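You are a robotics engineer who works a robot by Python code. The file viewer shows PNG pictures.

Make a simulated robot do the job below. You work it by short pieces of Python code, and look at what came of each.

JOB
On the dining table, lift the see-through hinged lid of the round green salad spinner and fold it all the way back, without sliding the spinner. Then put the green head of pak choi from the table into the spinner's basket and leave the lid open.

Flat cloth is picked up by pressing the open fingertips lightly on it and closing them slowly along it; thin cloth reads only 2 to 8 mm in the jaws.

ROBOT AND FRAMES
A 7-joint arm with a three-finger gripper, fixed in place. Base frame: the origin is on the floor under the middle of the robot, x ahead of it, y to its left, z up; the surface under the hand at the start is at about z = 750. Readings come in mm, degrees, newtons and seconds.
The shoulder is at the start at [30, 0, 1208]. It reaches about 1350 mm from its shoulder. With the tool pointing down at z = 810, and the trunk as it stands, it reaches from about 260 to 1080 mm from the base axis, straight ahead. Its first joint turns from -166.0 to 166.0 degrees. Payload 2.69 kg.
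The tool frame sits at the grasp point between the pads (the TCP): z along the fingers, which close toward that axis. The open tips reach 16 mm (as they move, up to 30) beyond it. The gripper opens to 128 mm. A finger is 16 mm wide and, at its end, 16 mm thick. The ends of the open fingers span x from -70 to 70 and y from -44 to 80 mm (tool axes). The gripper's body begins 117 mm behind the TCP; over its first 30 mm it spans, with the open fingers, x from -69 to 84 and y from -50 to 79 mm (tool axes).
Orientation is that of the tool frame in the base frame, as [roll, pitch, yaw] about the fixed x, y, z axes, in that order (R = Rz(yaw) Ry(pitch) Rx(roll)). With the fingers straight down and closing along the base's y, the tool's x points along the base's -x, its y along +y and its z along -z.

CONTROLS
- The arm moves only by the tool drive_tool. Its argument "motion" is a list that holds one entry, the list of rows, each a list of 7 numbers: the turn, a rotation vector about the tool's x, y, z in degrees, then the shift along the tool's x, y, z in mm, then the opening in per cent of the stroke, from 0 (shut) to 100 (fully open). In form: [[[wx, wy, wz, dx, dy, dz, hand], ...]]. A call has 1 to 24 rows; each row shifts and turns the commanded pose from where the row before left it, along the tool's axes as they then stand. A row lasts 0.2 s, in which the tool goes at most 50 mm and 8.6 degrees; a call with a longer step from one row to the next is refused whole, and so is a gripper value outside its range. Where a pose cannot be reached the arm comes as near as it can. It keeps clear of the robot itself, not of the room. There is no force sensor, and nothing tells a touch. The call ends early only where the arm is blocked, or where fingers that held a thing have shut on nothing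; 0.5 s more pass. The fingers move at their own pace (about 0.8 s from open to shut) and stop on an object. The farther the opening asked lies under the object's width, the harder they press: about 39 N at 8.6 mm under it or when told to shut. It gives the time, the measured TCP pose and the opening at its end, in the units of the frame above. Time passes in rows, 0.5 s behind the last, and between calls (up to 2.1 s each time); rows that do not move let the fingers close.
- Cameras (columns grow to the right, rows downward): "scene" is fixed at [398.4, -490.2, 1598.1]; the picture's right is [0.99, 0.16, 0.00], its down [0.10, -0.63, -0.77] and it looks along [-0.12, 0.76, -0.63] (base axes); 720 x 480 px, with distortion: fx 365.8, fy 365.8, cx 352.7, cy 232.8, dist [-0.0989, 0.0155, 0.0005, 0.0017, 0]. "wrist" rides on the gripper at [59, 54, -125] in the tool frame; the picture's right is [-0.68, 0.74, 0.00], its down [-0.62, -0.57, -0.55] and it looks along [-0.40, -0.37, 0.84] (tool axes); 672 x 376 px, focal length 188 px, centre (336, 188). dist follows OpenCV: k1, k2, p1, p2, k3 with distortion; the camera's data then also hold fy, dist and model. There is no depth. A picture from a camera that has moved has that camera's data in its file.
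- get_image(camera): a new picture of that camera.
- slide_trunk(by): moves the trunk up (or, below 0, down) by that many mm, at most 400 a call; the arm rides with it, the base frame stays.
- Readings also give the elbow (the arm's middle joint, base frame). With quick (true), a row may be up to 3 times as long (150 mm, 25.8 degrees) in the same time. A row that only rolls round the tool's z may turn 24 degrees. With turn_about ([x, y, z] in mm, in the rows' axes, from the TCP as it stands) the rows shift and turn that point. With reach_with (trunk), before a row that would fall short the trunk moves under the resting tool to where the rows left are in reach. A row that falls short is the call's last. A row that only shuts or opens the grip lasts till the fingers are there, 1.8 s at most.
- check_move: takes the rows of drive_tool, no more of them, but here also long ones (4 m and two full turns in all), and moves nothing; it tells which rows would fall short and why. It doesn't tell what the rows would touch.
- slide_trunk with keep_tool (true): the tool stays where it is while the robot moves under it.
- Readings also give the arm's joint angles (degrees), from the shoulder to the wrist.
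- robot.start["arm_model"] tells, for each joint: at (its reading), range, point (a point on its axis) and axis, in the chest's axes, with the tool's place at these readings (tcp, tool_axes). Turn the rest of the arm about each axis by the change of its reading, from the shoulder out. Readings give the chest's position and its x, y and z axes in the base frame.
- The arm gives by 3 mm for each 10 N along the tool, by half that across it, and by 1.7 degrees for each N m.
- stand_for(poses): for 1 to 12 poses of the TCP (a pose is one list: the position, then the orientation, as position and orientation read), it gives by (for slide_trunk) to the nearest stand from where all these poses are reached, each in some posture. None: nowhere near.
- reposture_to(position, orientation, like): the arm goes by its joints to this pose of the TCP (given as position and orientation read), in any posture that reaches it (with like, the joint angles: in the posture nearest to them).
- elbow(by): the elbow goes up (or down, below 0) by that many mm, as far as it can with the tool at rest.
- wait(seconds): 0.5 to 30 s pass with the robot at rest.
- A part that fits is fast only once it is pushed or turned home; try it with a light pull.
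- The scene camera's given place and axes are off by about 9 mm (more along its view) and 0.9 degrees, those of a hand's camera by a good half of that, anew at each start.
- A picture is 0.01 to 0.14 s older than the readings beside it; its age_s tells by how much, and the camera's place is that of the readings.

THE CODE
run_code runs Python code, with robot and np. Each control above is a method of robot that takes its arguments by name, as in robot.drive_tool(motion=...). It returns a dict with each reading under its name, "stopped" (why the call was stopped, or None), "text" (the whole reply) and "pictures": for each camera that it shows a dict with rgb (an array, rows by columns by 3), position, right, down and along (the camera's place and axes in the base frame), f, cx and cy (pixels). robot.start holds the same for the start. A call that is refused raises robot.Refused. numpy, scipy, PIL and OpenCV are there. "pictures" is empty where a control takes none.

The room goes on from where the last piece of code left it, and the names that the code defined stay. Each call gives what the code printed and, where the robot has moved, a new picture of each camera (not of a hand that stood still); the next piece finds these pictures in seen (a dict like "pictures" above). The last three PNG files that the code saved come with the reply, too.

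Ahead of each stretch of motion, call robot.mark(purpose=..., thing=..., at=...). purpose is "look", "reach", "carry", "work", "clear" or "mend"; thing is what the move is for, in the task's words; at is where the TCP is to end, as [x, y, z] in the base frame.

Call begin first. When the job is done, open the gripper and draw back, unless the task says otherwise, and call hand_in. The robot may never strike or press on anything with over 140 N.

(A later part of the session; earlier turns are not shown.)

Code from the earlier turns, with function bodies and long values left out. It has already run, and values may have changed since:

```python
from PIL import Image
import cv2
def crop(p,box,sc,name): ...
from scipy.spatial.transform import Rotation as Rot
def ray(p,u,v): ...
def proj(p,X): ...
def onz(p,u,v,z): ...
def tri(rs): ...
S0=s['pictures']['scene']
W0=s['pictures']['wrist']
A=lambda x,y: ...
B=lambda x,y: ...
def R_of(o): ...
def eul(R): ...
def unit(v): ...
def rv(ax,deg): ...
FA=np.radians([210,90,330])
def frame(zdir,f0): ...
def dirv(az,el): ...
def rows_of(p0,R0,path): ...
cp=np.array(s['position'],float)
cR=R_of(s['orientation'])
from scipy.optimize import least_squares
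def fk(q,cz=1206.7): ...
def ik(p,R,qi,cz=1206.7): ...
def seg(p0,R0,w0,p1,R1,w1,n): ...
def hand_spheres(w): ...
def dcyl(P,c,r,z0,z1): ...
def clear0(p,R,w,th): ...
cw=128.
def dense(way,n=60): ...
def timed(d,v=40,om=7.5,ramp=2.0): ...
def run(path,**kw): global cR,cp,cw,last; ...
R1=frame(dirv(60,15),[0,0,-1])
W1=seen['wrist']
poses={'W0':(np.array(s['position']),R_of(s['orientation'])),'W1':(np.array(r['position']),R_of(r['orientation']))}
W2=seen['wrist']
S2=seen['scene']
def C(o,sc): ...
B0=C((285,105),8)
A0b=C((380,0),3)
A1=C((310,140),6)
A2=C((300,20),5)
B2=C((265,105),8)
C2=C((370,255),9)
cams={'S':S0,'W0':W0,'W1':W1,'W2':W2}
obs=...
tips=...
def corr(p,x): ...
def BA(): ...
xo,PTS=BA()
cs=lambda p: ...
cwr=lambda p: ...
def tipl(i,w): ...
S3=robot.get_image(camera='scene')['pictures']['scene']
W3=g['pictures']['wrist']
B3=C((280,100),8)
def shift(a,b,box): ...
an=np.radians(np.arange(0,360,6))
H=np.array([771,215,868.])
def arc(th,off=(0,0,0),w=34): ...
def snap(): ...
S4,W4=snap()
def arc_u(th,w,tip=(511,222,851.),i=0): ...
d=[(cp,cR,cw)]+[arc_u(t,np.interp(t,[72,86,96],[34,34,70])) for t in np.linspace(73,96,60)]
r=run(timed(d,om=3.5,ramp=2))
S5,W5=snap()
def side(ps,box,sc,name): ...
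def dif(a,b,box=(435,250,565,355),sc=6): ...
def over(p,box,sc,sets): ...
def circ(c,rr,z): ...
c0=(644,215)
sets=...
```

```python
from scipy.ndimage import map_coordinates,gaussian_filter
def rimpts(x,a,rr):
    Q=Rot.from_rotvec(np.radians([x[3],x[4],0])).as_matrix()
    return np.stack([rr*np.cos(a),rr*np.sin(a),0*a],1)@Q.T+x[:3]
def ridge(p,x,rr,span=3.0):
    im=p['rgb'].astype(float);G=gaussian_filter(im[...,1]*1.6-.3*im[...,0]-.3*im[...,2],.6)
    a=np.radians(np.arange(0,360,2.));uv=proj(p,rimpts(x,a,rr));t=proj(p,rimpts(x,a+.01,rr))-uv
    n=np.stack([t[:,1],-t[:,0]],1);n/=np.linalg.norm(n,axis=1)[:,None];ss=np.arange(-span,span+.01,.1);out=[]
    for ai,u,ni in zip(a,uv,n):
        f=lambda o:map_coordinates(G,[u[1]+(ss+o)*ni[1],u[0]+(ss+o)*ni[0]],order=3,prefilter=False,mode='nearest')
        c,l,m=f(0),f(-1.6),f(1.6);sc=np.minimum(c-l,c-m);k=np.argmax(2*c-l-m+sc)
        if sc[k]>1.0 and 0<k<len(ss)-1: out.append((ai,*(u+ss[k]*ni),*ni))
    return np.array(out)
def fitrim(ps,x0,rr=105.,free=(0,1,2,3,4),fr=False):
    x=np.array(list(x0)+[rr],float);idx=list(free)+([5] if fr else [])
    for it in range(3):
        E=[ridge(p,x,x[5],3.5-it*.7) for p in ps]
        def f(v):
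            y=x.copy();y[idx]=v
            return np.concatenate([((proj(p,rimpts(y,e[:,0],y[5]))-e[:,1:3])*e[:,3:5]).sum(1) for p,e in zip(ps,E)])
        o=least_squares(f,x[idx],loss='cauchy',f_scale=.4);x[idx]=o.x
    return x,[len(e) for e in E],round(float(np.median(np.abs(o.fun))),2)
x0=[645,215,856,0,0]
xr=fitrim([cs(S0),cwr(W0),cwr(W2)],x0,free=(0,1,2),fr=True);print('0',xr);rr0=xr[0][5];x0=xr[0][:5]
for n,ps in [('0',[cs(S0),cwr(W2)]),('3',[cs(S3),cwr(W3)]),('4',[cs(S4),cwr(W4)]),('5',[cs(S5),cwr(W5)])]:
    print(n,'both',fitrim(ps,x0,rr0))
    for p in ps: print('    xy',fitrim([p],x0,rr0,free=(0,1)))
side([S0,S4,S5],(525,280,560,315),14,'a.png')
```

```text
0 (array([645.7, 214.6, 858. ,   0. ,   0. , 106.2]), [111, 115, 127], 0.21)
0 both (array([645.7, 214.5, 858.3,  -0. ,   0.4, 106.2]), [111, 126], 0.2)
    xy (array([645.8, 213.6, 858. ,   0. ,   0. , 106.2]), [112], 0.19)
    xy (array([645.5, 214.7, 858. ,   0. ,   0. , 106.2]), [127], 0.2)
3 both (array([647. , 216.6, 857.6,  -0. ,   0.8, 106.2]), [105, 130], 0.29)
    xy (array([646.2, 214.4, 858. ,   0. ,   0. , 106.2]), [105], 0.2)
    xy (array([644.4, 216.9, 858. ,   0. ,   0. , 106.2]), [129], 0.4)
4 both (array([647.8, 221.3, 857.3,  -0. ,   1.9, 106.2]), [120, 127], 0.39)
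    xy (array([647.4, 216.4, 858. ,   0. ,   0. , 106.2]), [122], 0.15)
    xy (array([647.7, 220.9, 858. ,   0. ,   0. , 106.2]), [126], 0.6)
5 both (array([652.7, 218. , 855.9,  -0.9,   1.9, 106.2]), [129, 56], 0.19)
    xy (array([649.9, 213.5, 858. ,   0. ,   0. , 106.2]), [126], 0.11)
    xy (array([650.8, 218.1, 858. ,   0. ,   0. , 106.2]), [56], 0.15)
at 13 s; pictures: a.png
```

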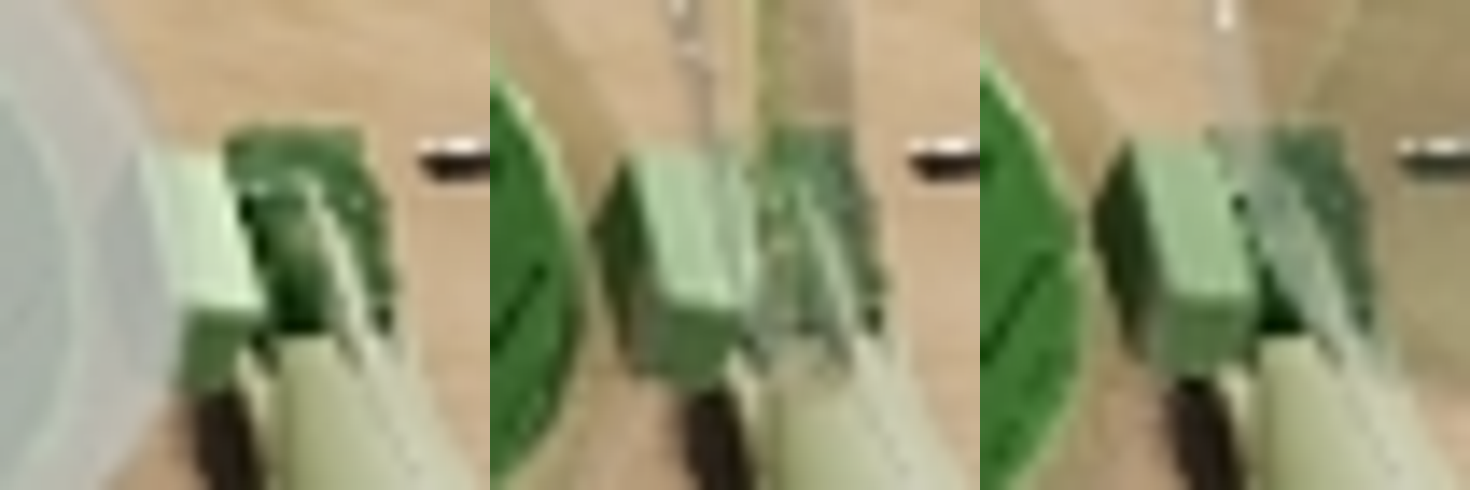

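```python
for p in (S0,S3,S4,S5): print(fitrim([cs(p)],x0,rr0,free=(0,1,3,4)))
crop(W3,(200,0,640,200),3,'a.png')
crop(W4,(180,0,640,280),3,'b.png')
crop(W5,(230,0,640,260),3,'c.png')
```

```text
(array([646. , 213.3, 858. ,   0.3,   0.4, 106.2]), [111], 0.12)
(array([647. , 215.1, 858. ,  -0.2,   0.9, 106.2]), [106], 0.18)
(array([649. , 217.9, 858. ,  -0.8,   1.2, 106.2]), [125], 0.19)
(array([650.5, 214.5, 858. ,  -0.6,   0.5, 106.2]), [126], 0.1)
at 13 s; pictures: a.png, b.png, c.png
```

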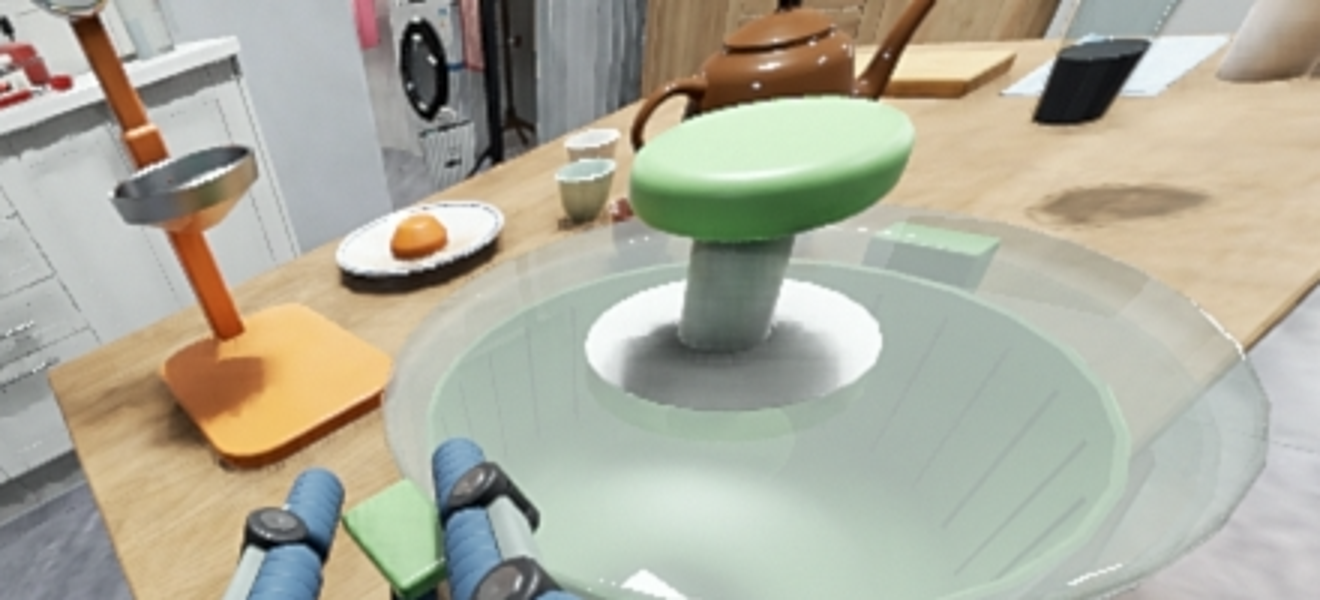

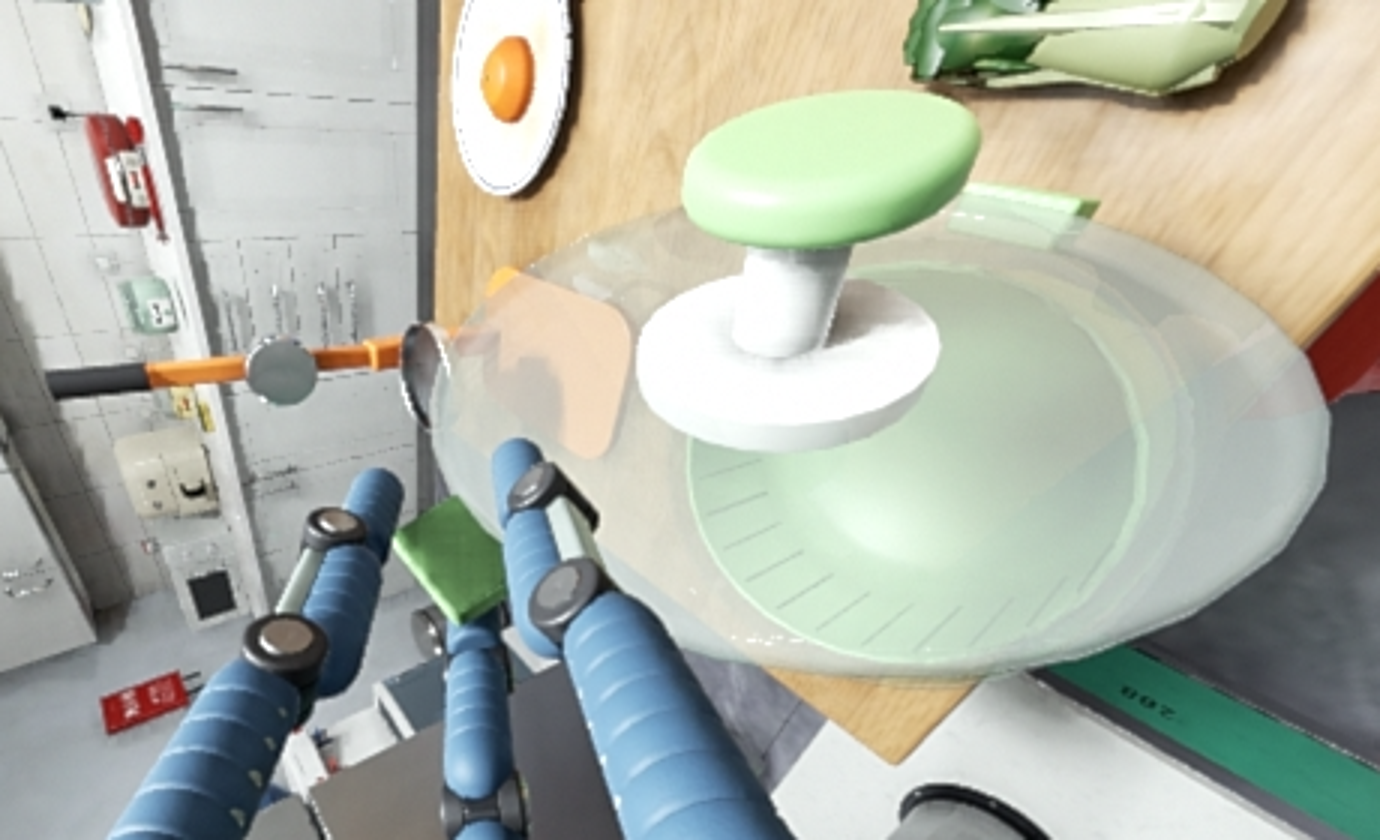

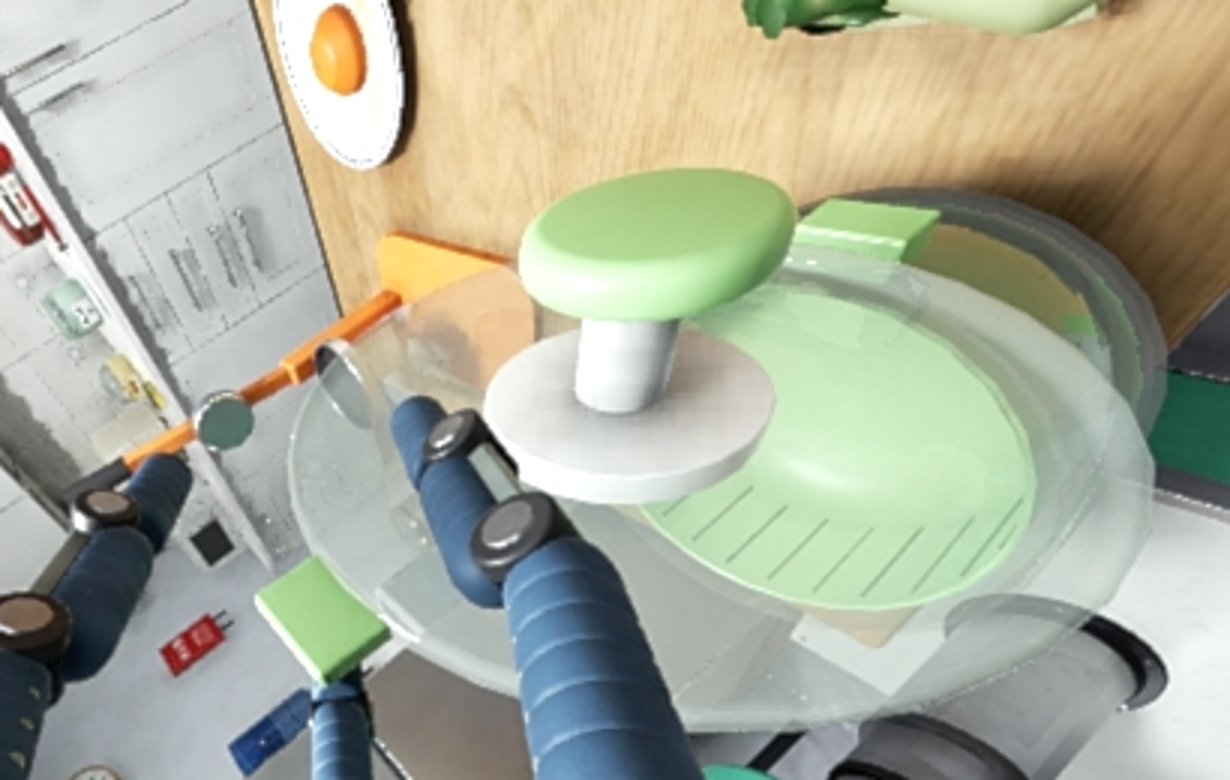

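```python
D3=C((200,0),3);D4=C((180,0),3);D5=C((230,0),3);B5=C((290,150),9);C5=C((430,180),5);E0=C((525,280),14)
cams.update(W3=W3,W4=W4,W5=W5)
stat={k:dict(obs[k]) for k in ['spoon','spoonb','c1','c2','c3','orange','press','stain','cup','potknob']}
stat['c2']['W3']=D3(48,368);stat['orange'].update(W3=D3(418,237),W4=D4(507,79),W5=D5(338,48));stat['press']['W3']=D3(181,172);stat['stain']['W3']=D3(1118,204)
stat['c1'].update(W4=D4(893,766),W5=D5(878,651))
stat['pd']={'S':A0b(255,457),'W4':D4(280,371),'W5':D5(224,419)}
# lid corner observations: 0 far(+y) end,1 near end,2 near root,3 far root ; hinge block top outer +y, -y
ST={0:dict(v=[(S0,{0:C2(604,185),1:C2(598,282),'h1':E0(222,150),'h2':E0(262,310)},[]),(W0,{0:B0(212,146),1:B0(139,215)},[]),(W1,{0:A1(140,359),1:A1(143,489),3:A1(221,357)},[]),
 (W2,{0:B2(424,253),1:B2(550,353),2:B2(686,276),3:B2(553,181),'h1':A2(812,229),'h2':A2(921,247)},[A2(*u) for u in [(391,385),(738,355),(540,447),(640,295),(430,430),(690,410)]])],th=0),
 3:dict(v=[(S3,{},[]),(W3,{0:B3(270,574),1:B3(429,767),3:B3(446,475),'h1':D3(900,223),'h2':D3(1001,238)},[D3(*u) for u in [(586,345),(882,338),(740,409),(620,388),(850,380),(640,288),(830,287)]])],th=0),
 4:dict(v=[(S4,{'h2':E0(752-490,310)},[]),(W4,{0:B3(250,625),1:B3(420,835),3:B3(420,517)},[D4(*u) for u in [(637,355),(940,350),(800,425),(670,402),(905,397),(690,292),(890,291)]])],th=72),
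 5:dict(v=[(S5,{0:C5(800,128),'h1':E0(1212-980,140),'h2':E0(1255-980,298)},[]),(W5,{0:B5(226,432),1:B5(424,673),2:B5(627,530),3:B5(408,314),'h2':D5(906,238)},[D5(*u) for u in [(485,410),(775,400),(640,478),(520,458),(745,448),(540,343),(720,340)]])],th=96)}
def cc_(p,x): return corr(p,x[:6] if 'dist' in p else x[6:12])
RID={}
def lidT(st,g):
    Z=rv([0,0,1],st[2]);Q=rv([0,1,0],st[3]);h=np.array([g[0],0,g[1]])
    return Z@Q,Z@(h-Q@h)+[st[0],st[1],0]
def stres(vs,st,g,x):
    res=[];Q,t=lidT(st,g);Z=rv([0,0,1],st[2])
    for p,pts,disc in vs:
        c=cc_(p,x)
        for k,uv in pts.items():
            X=(Z@[g[8],g[9]*(1 if k=='h1' else -1),g[10]]+[st[0],st[1],0]) if isinstance(k,str) else Q@[[-g[2],g[4],g[5]],[-g[2],-g[4],g[5]],[-g[3],-g[4],g[5]],[-g[3],g[4],g[5]]][k]+t
            res.append((proj(c,X)[0]-uv)/.6)
        for uv in disc:
            o,d=ray(c,*uv);o=Q.T@(o-t);d=Q.T@d;X=o+d*(g[7]-o[2])/d[2];res.append([(np.hypot(*X[:2])-g[6])/1.0])
        if id(p) in RID:
            e=RID[id(p)];res.append(((proj(c,rimpts(np.array([st[0],st[1],g[12],0,0]),e[:,0],g[11]))-e[:,1:3])*e[:,3:5]).sum(1)/1.2)
    return res
for k,S in ST.items():
    for p,_,_ in S['v']:
        if p is W1: continue
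        c=cc_(p,xo);xx=fitrim([c],x0,rr0,free=(0,1))[0];RID[id(p)]=ridge(c,xx,rr0,2.2)
names=list(stat);X0=np.array([tri([ray(cc_(cams[c],xo),*uv) for c,uv in stat[n].items()])[0] for n in names])
g0=np.array([126,868,146,120,20,875,38,879,135,19,865,106,858.]);ks=list(ST)
def F(x):
    g=x[16:29];sts=x[29:45].reshape(4,4)
    res=[x[:3]/7,x[3:6]/.6,x[6:9]/3.5,x[9:12]/.35,[(x[12]-8)/2,(x[13]-16)/6,(x[14]-19)/6,x[15]/2,sts[0,3]*100]]
    cc={k:cc_(p,x) for k,p in cams.items()}
    for n,X in zip(names,x[45:].reshape(-1,3)):
        for c,uv in stat[n].items(): res.append((proj(cc[c],X)[0]-uv)/.6)
    for c,pn,w,uvs in tips:
        p,R=poses[pn];z={128:x[12],88:x[13],64.4:x[14]}[w];rr=w/2+8+x[15]
        for a,uv in zip(FA,uvs): res.append((proj(cc[c],p+R@[rr*np.cos(a),rr*np.sin(a),z])[0]-uv)/(.7 if c=='S' else 1.2))
    for k,st in zip(ks,sts): res+=stres(ST[k]['v'],st,g,x)
    return np.concatenate(res)
o=least_squares(F,np.r_[xo,g0,np.ravel([[645,215,0,ST[k]['th']] for k in ks]),X0.ravel()],loss='soft_l1',x_scale='jac')
sd=np.sqrt(np.diag(np.linalg.pinv(o.jac.T@o.jac)))
print(np.round(o.x[:16],2).tolist());G=o.x[16:29];print(G,sd[16:29]);sts=o.x[29:45].reshape(4,4);print(sts);print(sd[29:45].reshape(4,4))
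print(dict(zip(names,o.x[45:].reshape(-1,3))),np.sqrt(np.mean(o.fun**2)),np.sort(np.abs(o.fun))[-10:])
xo=o.x[:16]
```

```text
[-0.19, 0.95, -0.31, 0.29, -0.58, 0.35, 1.43, 0.54, -5.39, -0.19, 0.49, -0.03, 7.78, 19.09, 22.66, 0.2]
[128.3 871.6 145.5 120.6  19.5 874.4  45.6 878.2 136.1  19.  864.2 106.7
 857.9] [0.6 0.5 0.5 0.5 0.2 0.7 0.3 0.4 0.7 0.4 0.5 0.3 0.3]
[[647.4 214.8  -1.2  -0. ]
 [646.5 216.6  -1.9   0.1]
 [648.7 219.9  -2.1  71.6]
 [651.9 216.7   0.1  94.7]]
[[0.5 0.7 0.2 0. ]
 [0.5 0.8 0.2 0.2]
 [0.4 0.8 0.4 0.3]
 [0.6 0.8 0.2 0.3]]
{'spoon': array([888.5, 346.2, 749. ]), 'spoonb': array([997.8, 385.9, 756.9]), 'c1': array([401.6, 119.1, 744.4]), 'c2': array([402.1, 858.1, 745.2]), 'c3': array([1601.6,  858.6,  748.5]), 'orange': array([821.9, 705.7, 763.2]), 'press': array([578.5, 603.7, 908.8]), 'stain': array([1147.7,  236.7,  750.1]), 'cup': array([918.9, 476.7, 794.8]), 'potknob': array([1098.5,  499.9,  893.4]), 'pd': array([ 580.4,  682.4, 1034.9])} 0.5460268725733536 [2.2 2.2 2.3 2.4 2.5 2.7 3.1 3.1 3.2 3.4]
at 13 s; pictures: none, as the robot has not moved
```

```python
def fingergap(pose,w,st):
    Q,t=lidT(st,G);p,R=pose;out=[]
    for i in (0,1):
        P=np.array([p+R@(tipl(i,w)-[0,0,b]) for b in np.arange(0,45,1.)]);L=(P-t)@Q
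        dd=np.linalg.norm(np.maximum(np.abs(L-[-130,0,G[5]-3])-[15.5,19.5,3],0),axis=1)-8
        out.append((L[0],round(dd.min(),1),int(dd.argmin())))
    return out
for k,w,st in [('W3',33.4,sts[1]),('W4',33.4,sts[2]),('W5',69.9,sts[3])]: print(k,fingergap(poses[k],w,st))
```

```text
W3 [(array([-135.8,   -2.4,  850.5]), np.float64(4.4), 24), (array([-112.7,   -4.1,  886.5]), np.float64(4.2), 0)]
W4 [(array([-128.9,    3.2,  848.8]), np.float64(3.0), 32), (array([-105.3,    2.3,  884.5]), np.float64(5.4), 5)]
W5 [(array([-128.8,    5. ,  852.8]), np.float64(-0.6), 32), (array([-86.7,   0.4, 913.9]), np.float64(40.1), 9)]
at 13 s; pictures: none, as the robot has not moved
```

```python
st=sts[3].copy()
CP=np.array([-145,-19.5,868.4])
def lidpt(st,th,P=CP):
    Q,t=lidT([st[0],st[1],st[2],th],G);return Q@P+t
def push(to,v=7):
    d=[(cp+lidpt(st,t)-lidpt(st,st[3]),cR,cw) for t in np.linspace(st[3],to,30)]
    return run(timed(d,v=v,ramp=1.))
r=push(98)
S6,W6=snap();poses['W6']=(np.array(r['position']),R_of(r['orientation']))
print(fitrim([cs(S5)],[651,216,858,0,0],G[11],free=(0,1)),fitrim([cs(S6)],[651,216,858,0,0],G[11],free=(0,1)))
Image.fromarray(dif(S5,S6,(430,190,620,360),5)).save('a.png');crop(W6,(230,0,640,260),3,'c.png')
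```

```text
time_s: 14.5
position: [844.2, 214.6, 1126.7]
orientation: [-117.9, -13.2, 27.0]
width: 69.9
joint angles: [1.3, 48.2, 7.1, 69.7, 56.0, 90.3, 124.8]
elbow: [489.3, -8.7, 1508.5]
joints allow a turn about the tool's z of: [40.0, -300.0]
trunk travel left (down, up): [-155.0, 195.0]
chest position: [-0.2, 0.5, 1206.8]
chest axes: [[1.0, 0.0, -0.0001], [0.0, 1.0, 0.0], [0.0001, 0.0, 1.0]]
rows 4 cmd [ 844.1  214.7 1126.1] [-117.8  -13.4   27.2] err [ 0.1 -0.1  0.6] [-0.2  0.   0.3]
(array([651.2, 215.8, 858. ,   0. ,   0. , 106.7]), [128], 0.12) (array([650.9, 215.8, 858. ,   0. ,   0. , 106.7]), [130], 0.11)
at 15 s; pictures: scene, wrist, a.png, c.png
```

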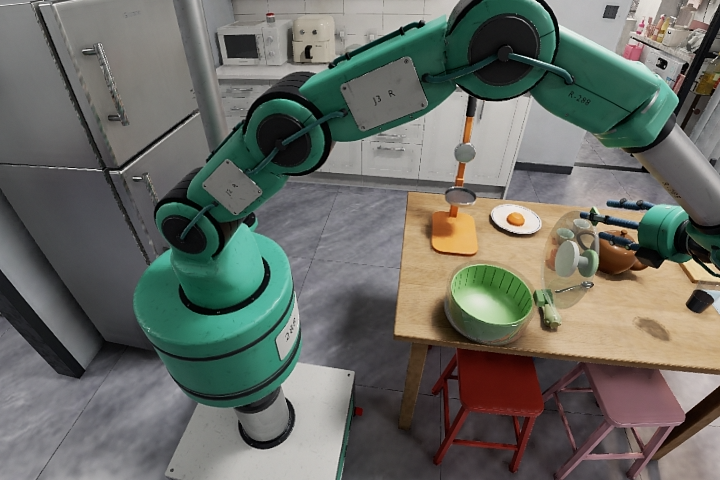

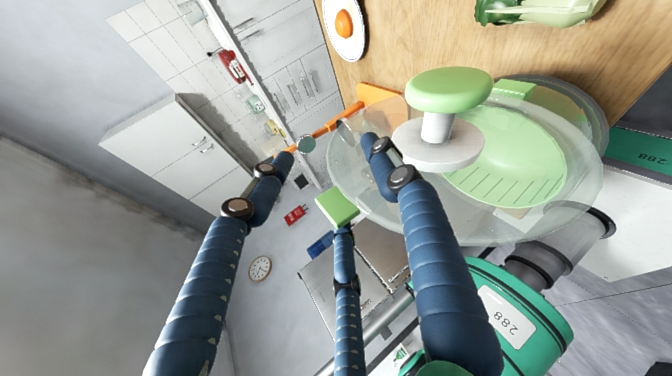

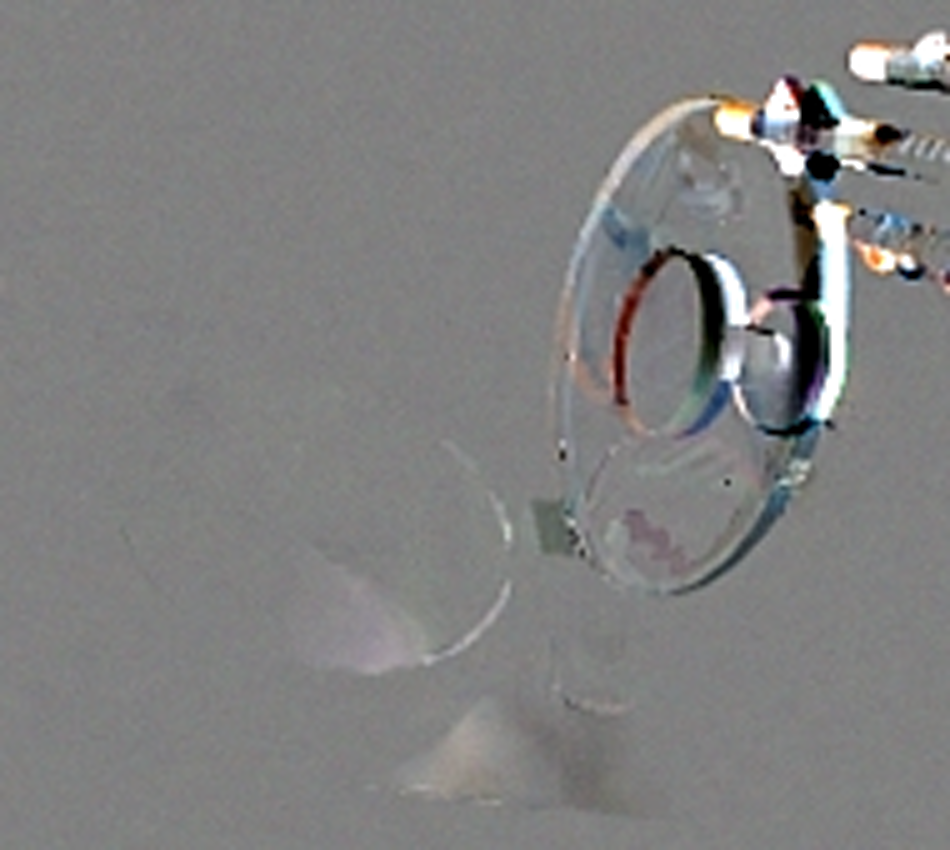

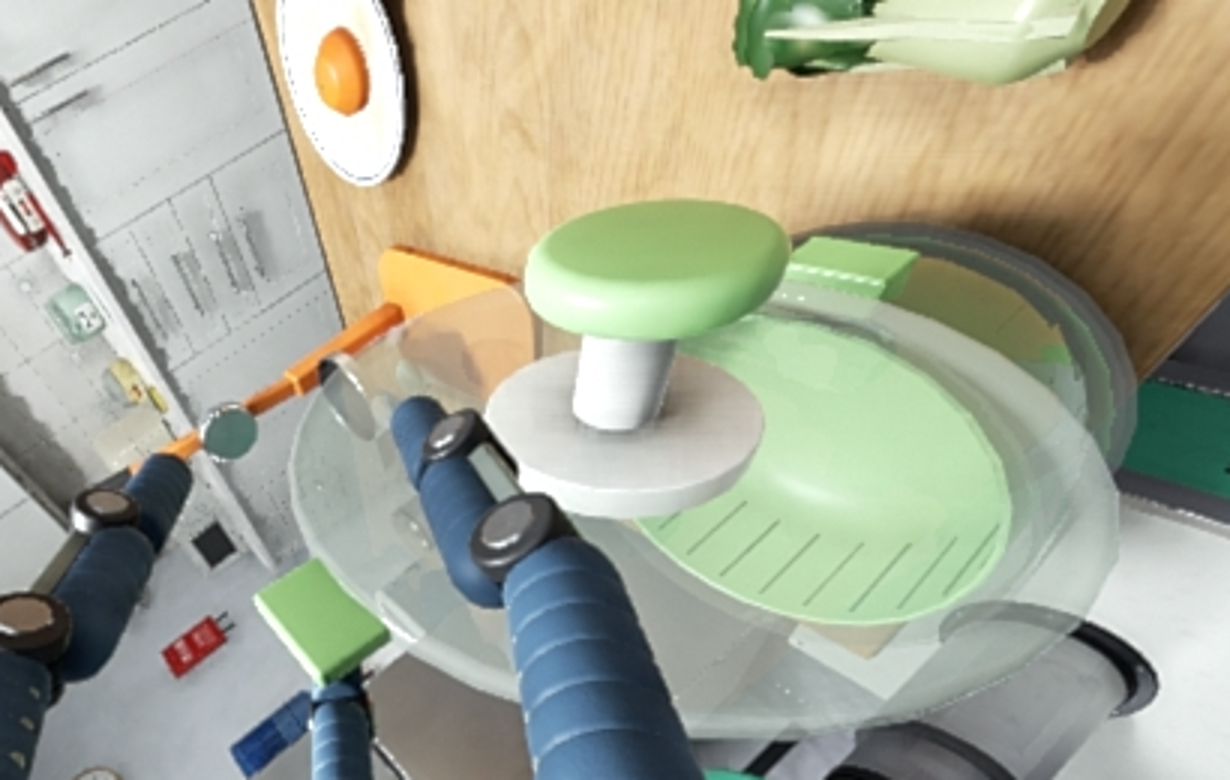

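```python
st[3]=98.
ref=fitrim([cs(S6)],[651,216,858,0,0],G[11],free=(0,1))[0]
log=[]
for to in (102,107,111.7):
    r=push(to,v=8);st[3]=to
    Sx,Wx=snap();log.append((to,Sx,Wx,(np.array(r['position']),R_of(r['orientation']))))
    f=fitrim([cs(Sx)],[651,216,858,0,0],G[11],free=(0,1))[0]
    try: ts=shift(W6,Wx,(316,188,358,226))
    except Exception as e: ts=(0,[9,9])
    print(to,'bowl',f[:2]-ref[:2],'tab in hand',ts)
    if np.linalg.norm(f[:2]-ref[:2])>1.0 or np.linalg.norm(ts[1])>3 or r['stopped']: break
Image.fromarray(dif(S6,Sx,(430,190,640,360),5)).save('a.png');crop(Wx,(230,0,640,260),3,'c.png')
```

```text
time_s: 15.7
position: [864.5, 214.7, 1123.2]
orientation: [-117.9, -13.2, 27.0]
width: 69.9
joint angles: [1.2, 50.9, 6.2, 66.2, 56.1, 91.1, 126.3]
elbow: [497.9, -9.5, 1488.7]
joints allow a turn about the tool's z of: [40.0, -300.0]
trunk travel left (down, up): [-155.0, 195.0]
chest position: [-0.2, 0.5, 1206.8]
chest axes: [[1.0, 0.0, -0.0001], [0.0, 1.0, 0.0], [0.0001, 0.0, 1.0]]
rows 4 cmd [ 862.9  214.8 1123. ] [-117.8  -13.4   27.2] err [ 1.6 -0.1  0.2] [-0.2  0.   0.3]
102 bowl [1.6 1.1] tab in hand (0.921, [0.95, 0.49])
at 16 s; pictures: scene, wrist, a.png, c.png
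```

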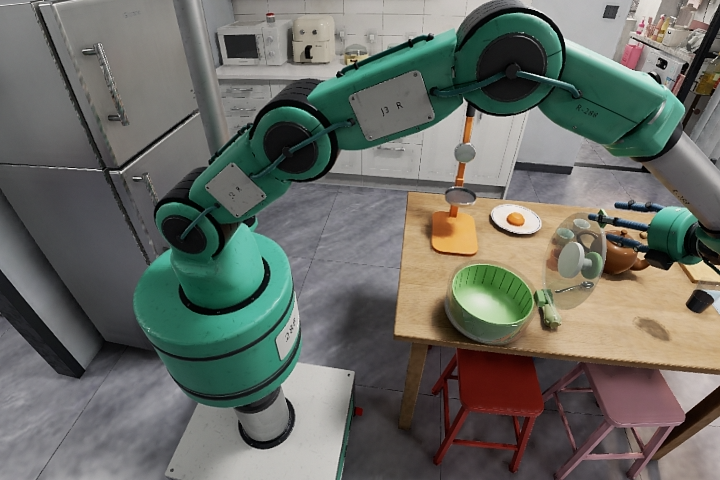

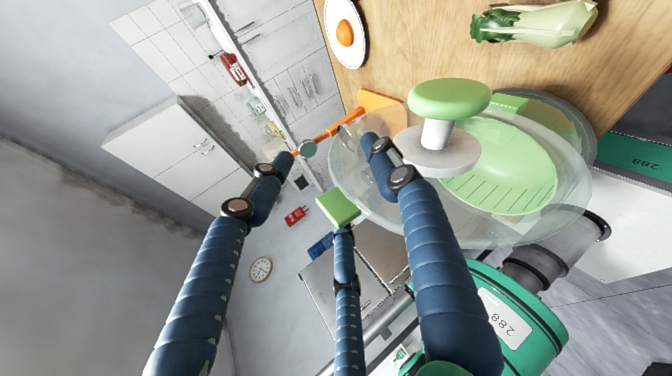

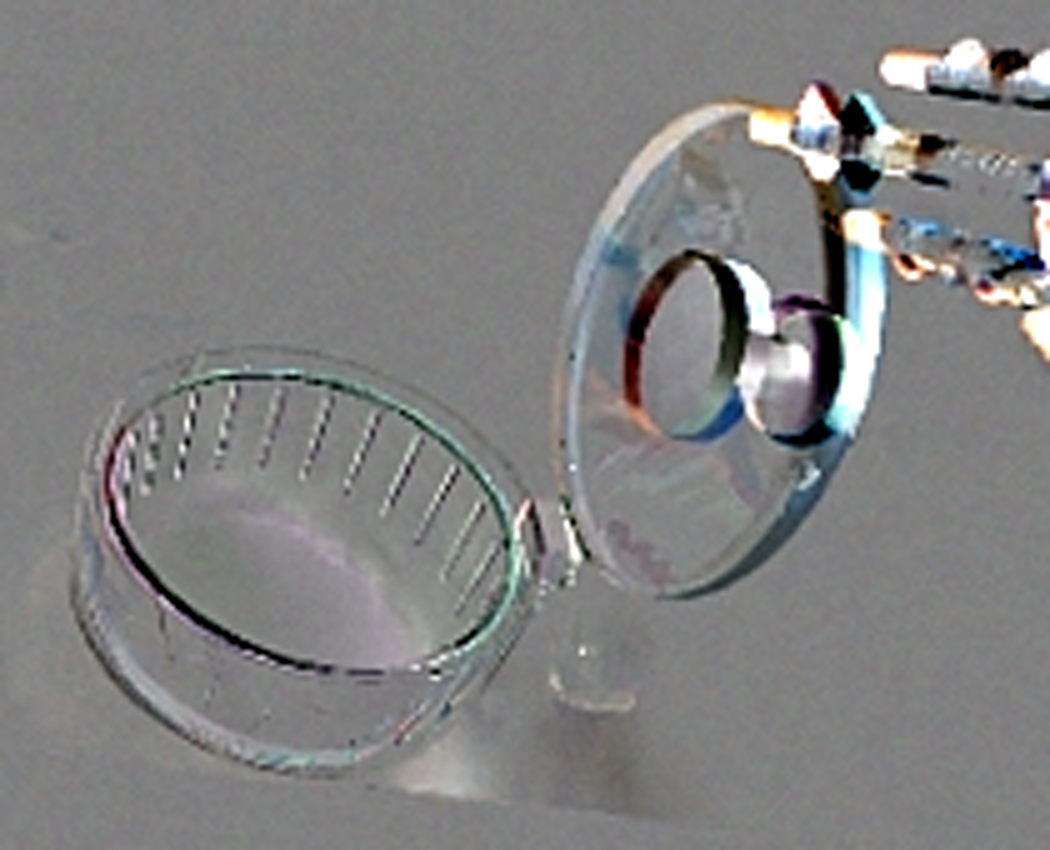

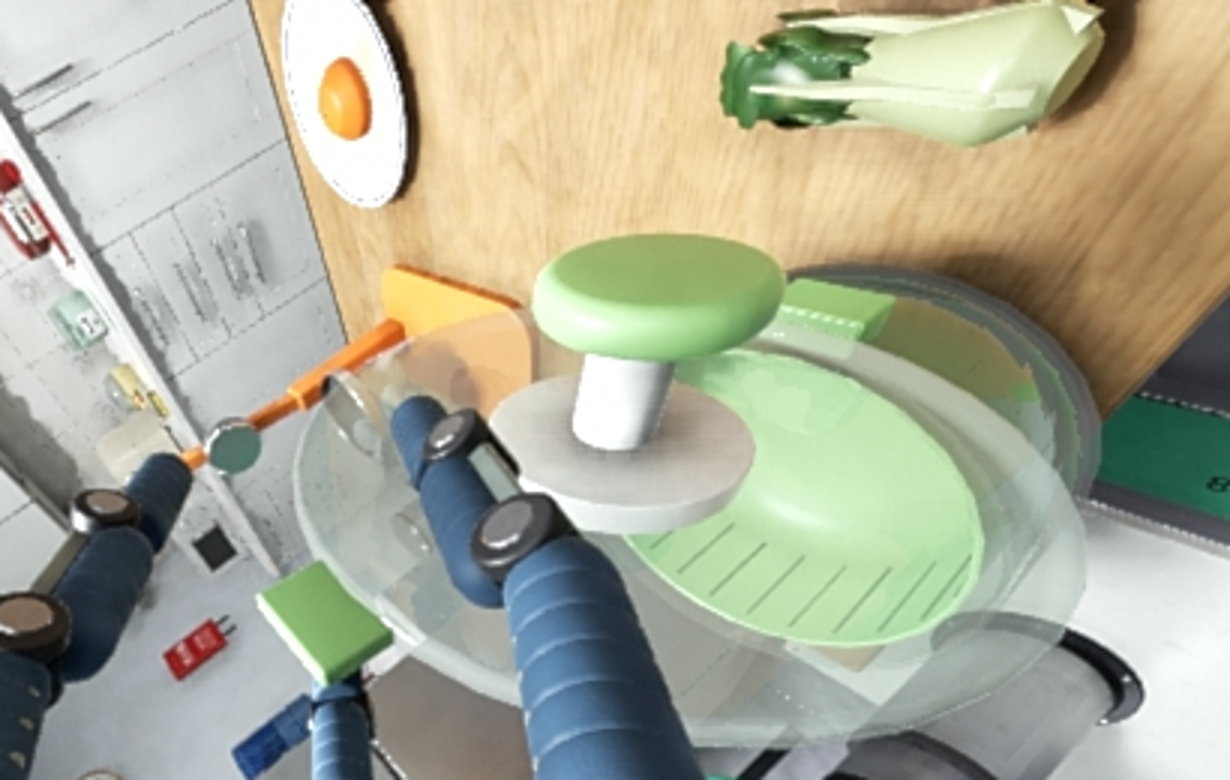

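```python
S7,W7=Sx,Wx;poses['W7']=log[-1][3]
def avg(cam,n=4):
    ps=[robot.get_image(camera=cam)['pictures'][cam] for _ in range(n)];p=dict(ps[-1]);p['rgb']=np.mean([q['rgb'] for q in ps],0).round().astype(np.uint8);return p
S7b=avg('scene');W7b=avg('wrist')
def tipfit(ps):
    base=np.array([651,216,858,0,0.]);E=[ridge(p,fitrim([p],base,G[11],free=(0,1))[0],G[11],2.) for p in ps]
    def f(v):
        return np.concatenate([((proj(p,rimpts(v,e[:,0],G[11]))-e[:,1:3])*e[:,3:5]).sum(1) for p,e in zip(ps,E)])
    return np.round(least_squares(f,base,loss='cauchy',f_scale=.3).x,2).tolist()
for n,a,b in [(5,S5,W5),(6,S6,W6),(7,S7,W7),('7b',S7b,W7b)]: print(n,tipfit([cs(a),cwr(b)]),fitrim([cwr(b)],[651,216,858,0,0],G[11],free=(0,1))[0][:2])
for b in [(447,266,464,292),(470,259,500,270),(524,284,536,312),(534,288,543,308),(475,318,510,328),(440,298,456,328)]:
    print(b,shift(S6,S7,b),shift(S6,S7b,b))
Qt=rv([0,1,0],1);e0=np.array([757,216,750.])
for P in [(560,270,858),(651,322,858),(757,216,858),(780,216,860),(651,110,858),(548,190,752)]:
    P=np.array(P,float);print(P,np.round(proj(cs(S7),e0+Qt@(P-e0))-proj(cs(S7),P),2).tolist())
side([S6,S7b],(435,250,565,355),6,'a.png')
```

```text
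5 [651.7, 216.84, 857.1, -0.16, 0.13] [652.6 216.8]
6 [651.46, 216.75, 857.84, -0.46, 0.43] [650.4 216.7]
7 [652.92, 217.02, 858.5, 0.0, 0.94] [651.2 216.9]
7b [652.93, 217.02, 858.48, 0.02, 0.95] [651.2 216.9]
(447, 266, 464, 292) (0.871, [1.09, -0.94]) (0.87, [1.09, -0.95])
(470, 259, 500, 270) (0.964, [0.52, -0.41]) (0.964, [0.53, -0.42])
(524, 284, 536, 312) (0.967, [0.54, 0.16]) (0.967, [0.55, 0.18])
(534, 288, 543, 308) (0.975, [0.57, 0.17]) (0.974, [0.58, 0.17])
(475, 318, 510, 328) (0.993, [2.13, -0.24]) (0.993, [2.12, -0.24])
(440, 298, 456, 328) (0.977, [0.88, -0.59]) (0.977, [0.89, -0.54])
[560. 270. 858.] [[0.89, -0.78]]
[651. 322. 858.] [[0.8, -0.39]]
[757. 216. 858.] [[0.71, 0.08]]
[780. 216. 860.] [[0.67, 0.18]]
[651. 110. 858.] [[0.95, -0.37]]
[548. 190. 752.] [[0.23, -0.79]]
at 16 s; pictures: a.png
```

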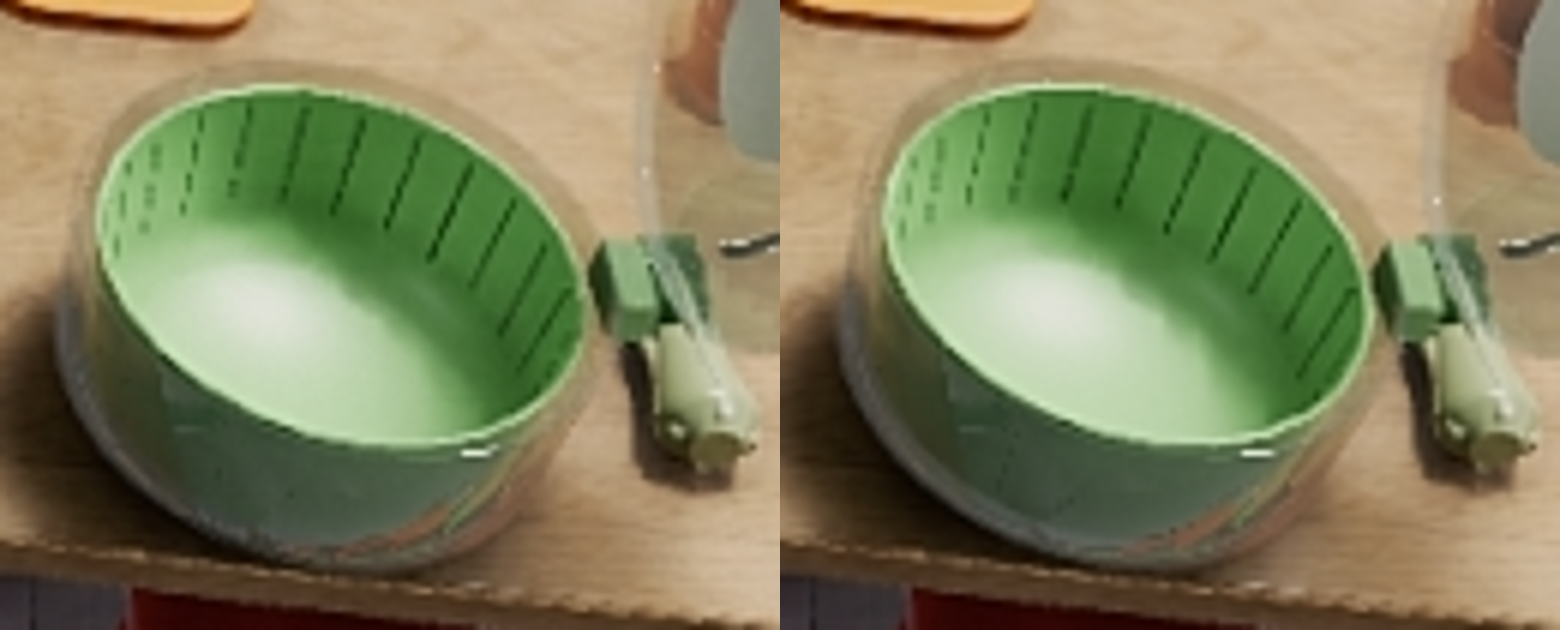

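```python
def ortho(p,z,xr=(790,910),yr=(160,350),sc=4):
    xs=np.arange(xr[0],xr[1],1/sc);ys=np.arange(yr[1],yr[0],-1/sc);X,Y=np.meshgrid(xs,ys)
    uv=proj(p,np.stack([X.ravel(),Y.ravel(),0*X.ravel()+z],1)).astype(np.float32)
    im=cv2.remap(p['rgb'],uv[:,0].reshape(X.shape),uv[:,1].reshape(X.shape),cv2.INTER_CUBIC)
    for x in range(int(np.ceil(xr[0]/20)*20),xr[1],20):
        cv2.line(im,((x-xr[0])*sc,0),((x-xr[0])*sc,im.shape[0]),(0,0,255),1);cv2.putText(im,str(x),((x-xr[0])*sc+2,12),0,.4,(255,0,0))
    for y in range(int(np.ceil(yr[0]/20)*20),yr[1],20):
        cv2.line(im,(0,(yr[1]-y)*sc),(im.shape[1],(yr[1]-y)*sc),(0,0,255),1);cv2.putText(im,str(y),(2,(yr[1]-y)*sc-2),0,.4,(255,0,0))
    return im
Image.fromarray(np.hstack([ortho(p,771) for p in (cwr(W7b),cs(S0),cwr(W0))])).save('a.png')
crop(W7b,(460,0,620,70),8,'b.png');crop(S0,(530,282,575,337),16,'c.png')
print(cwr(W7b)['position'])
```

```text
[ 978.   114.5 1145.6]
at 16 s; pictures: a.png, b.png, c.png
```

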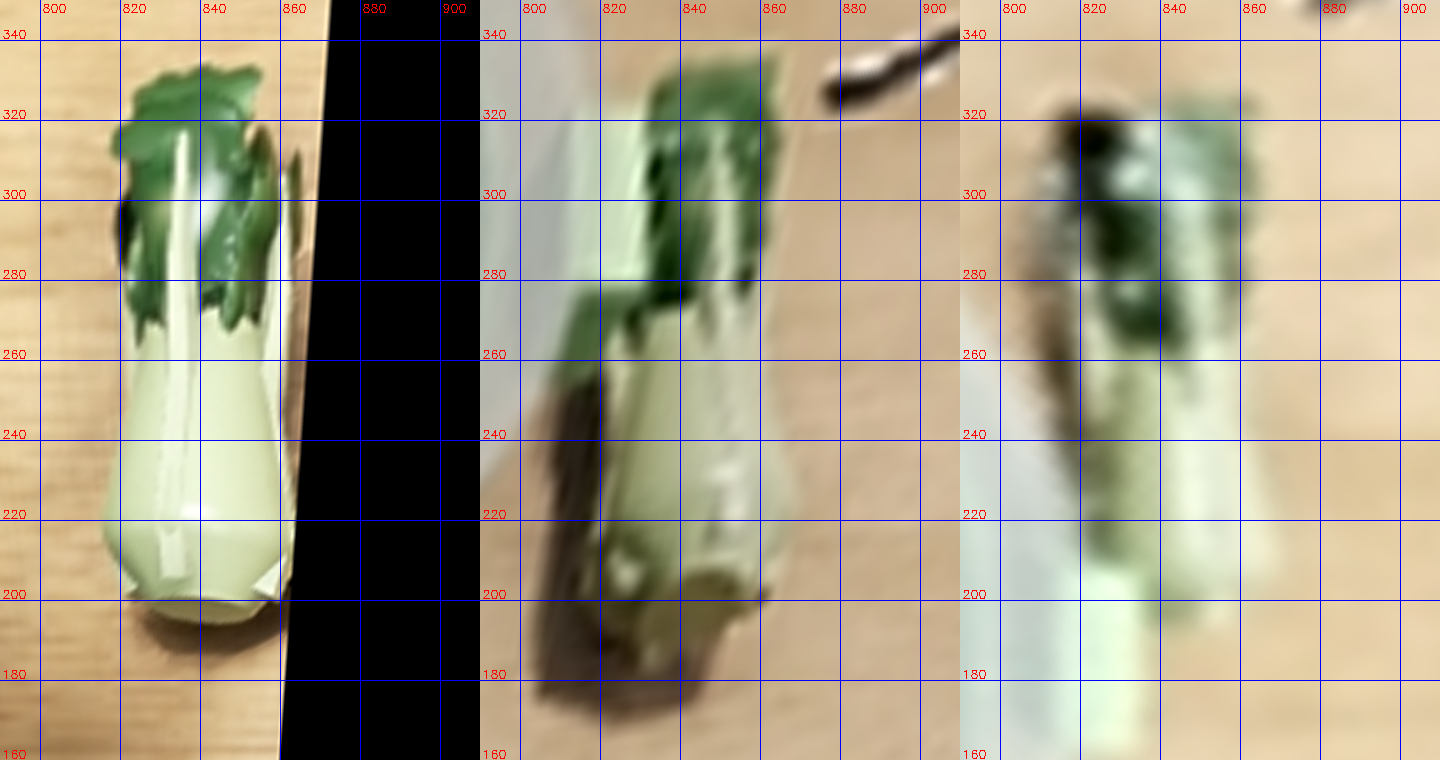

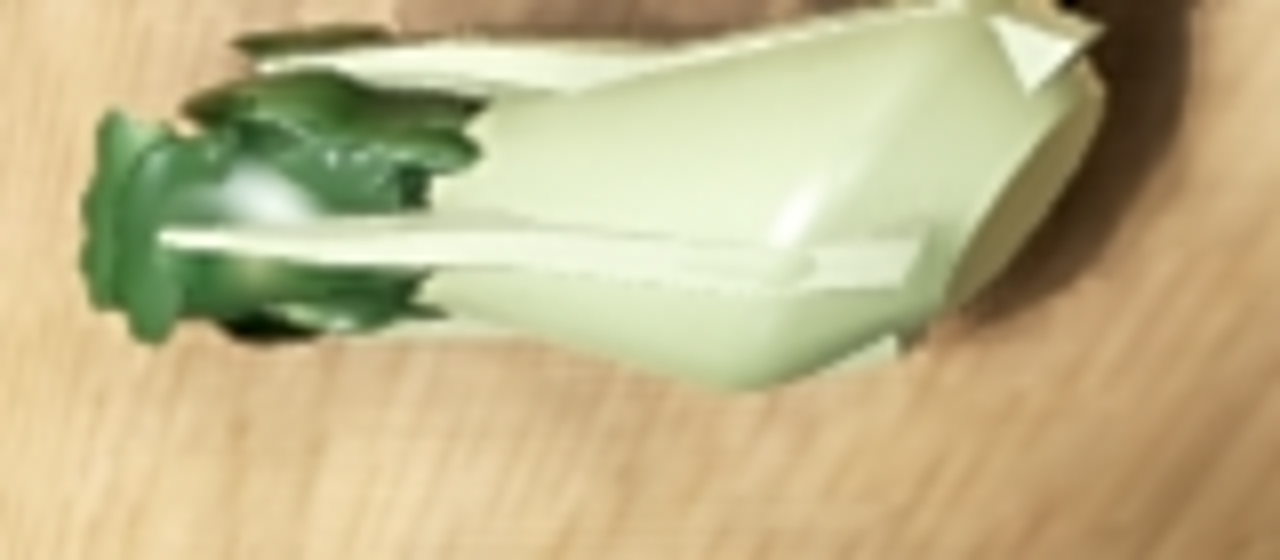

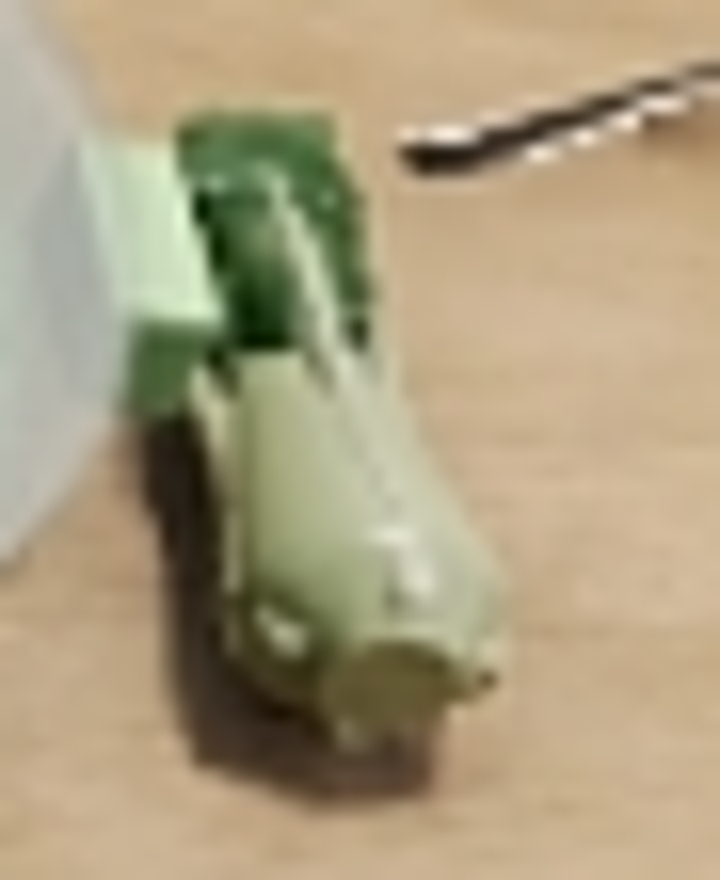

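```python
def rings(pose):
    p,R=pose;out=[]
    for z,rr,col in[(-117,49,(255,0,0)),(-165,49,(255,255,0)),(-210,45,(0,0,255)),(-280,45,(255,0,255))]:
        out.append((circ((0,0),rr,z)@R.T+p,col))
    out.append((np.array([[x,y,z] for x in(-69,-49) for y in(-15,15) for z in(-125,-160)])@R.T+p,(255,255,255)))
    return out
Image.fromarray(over(cs(S2),(315,270,455,395),7,rings(poses['W2']))).save('a.png')
Image.fromarray(over(cs(S5),(560,160,720,300),6,rings(poses['W5']))).save('b.png')
Image.fromarray(over(cs(S4),(510,150,690,280),6,rings(poses['W4']))).save('c.png')
```

```text
at 16 s; pictures: a.png, b.png, c.png
```

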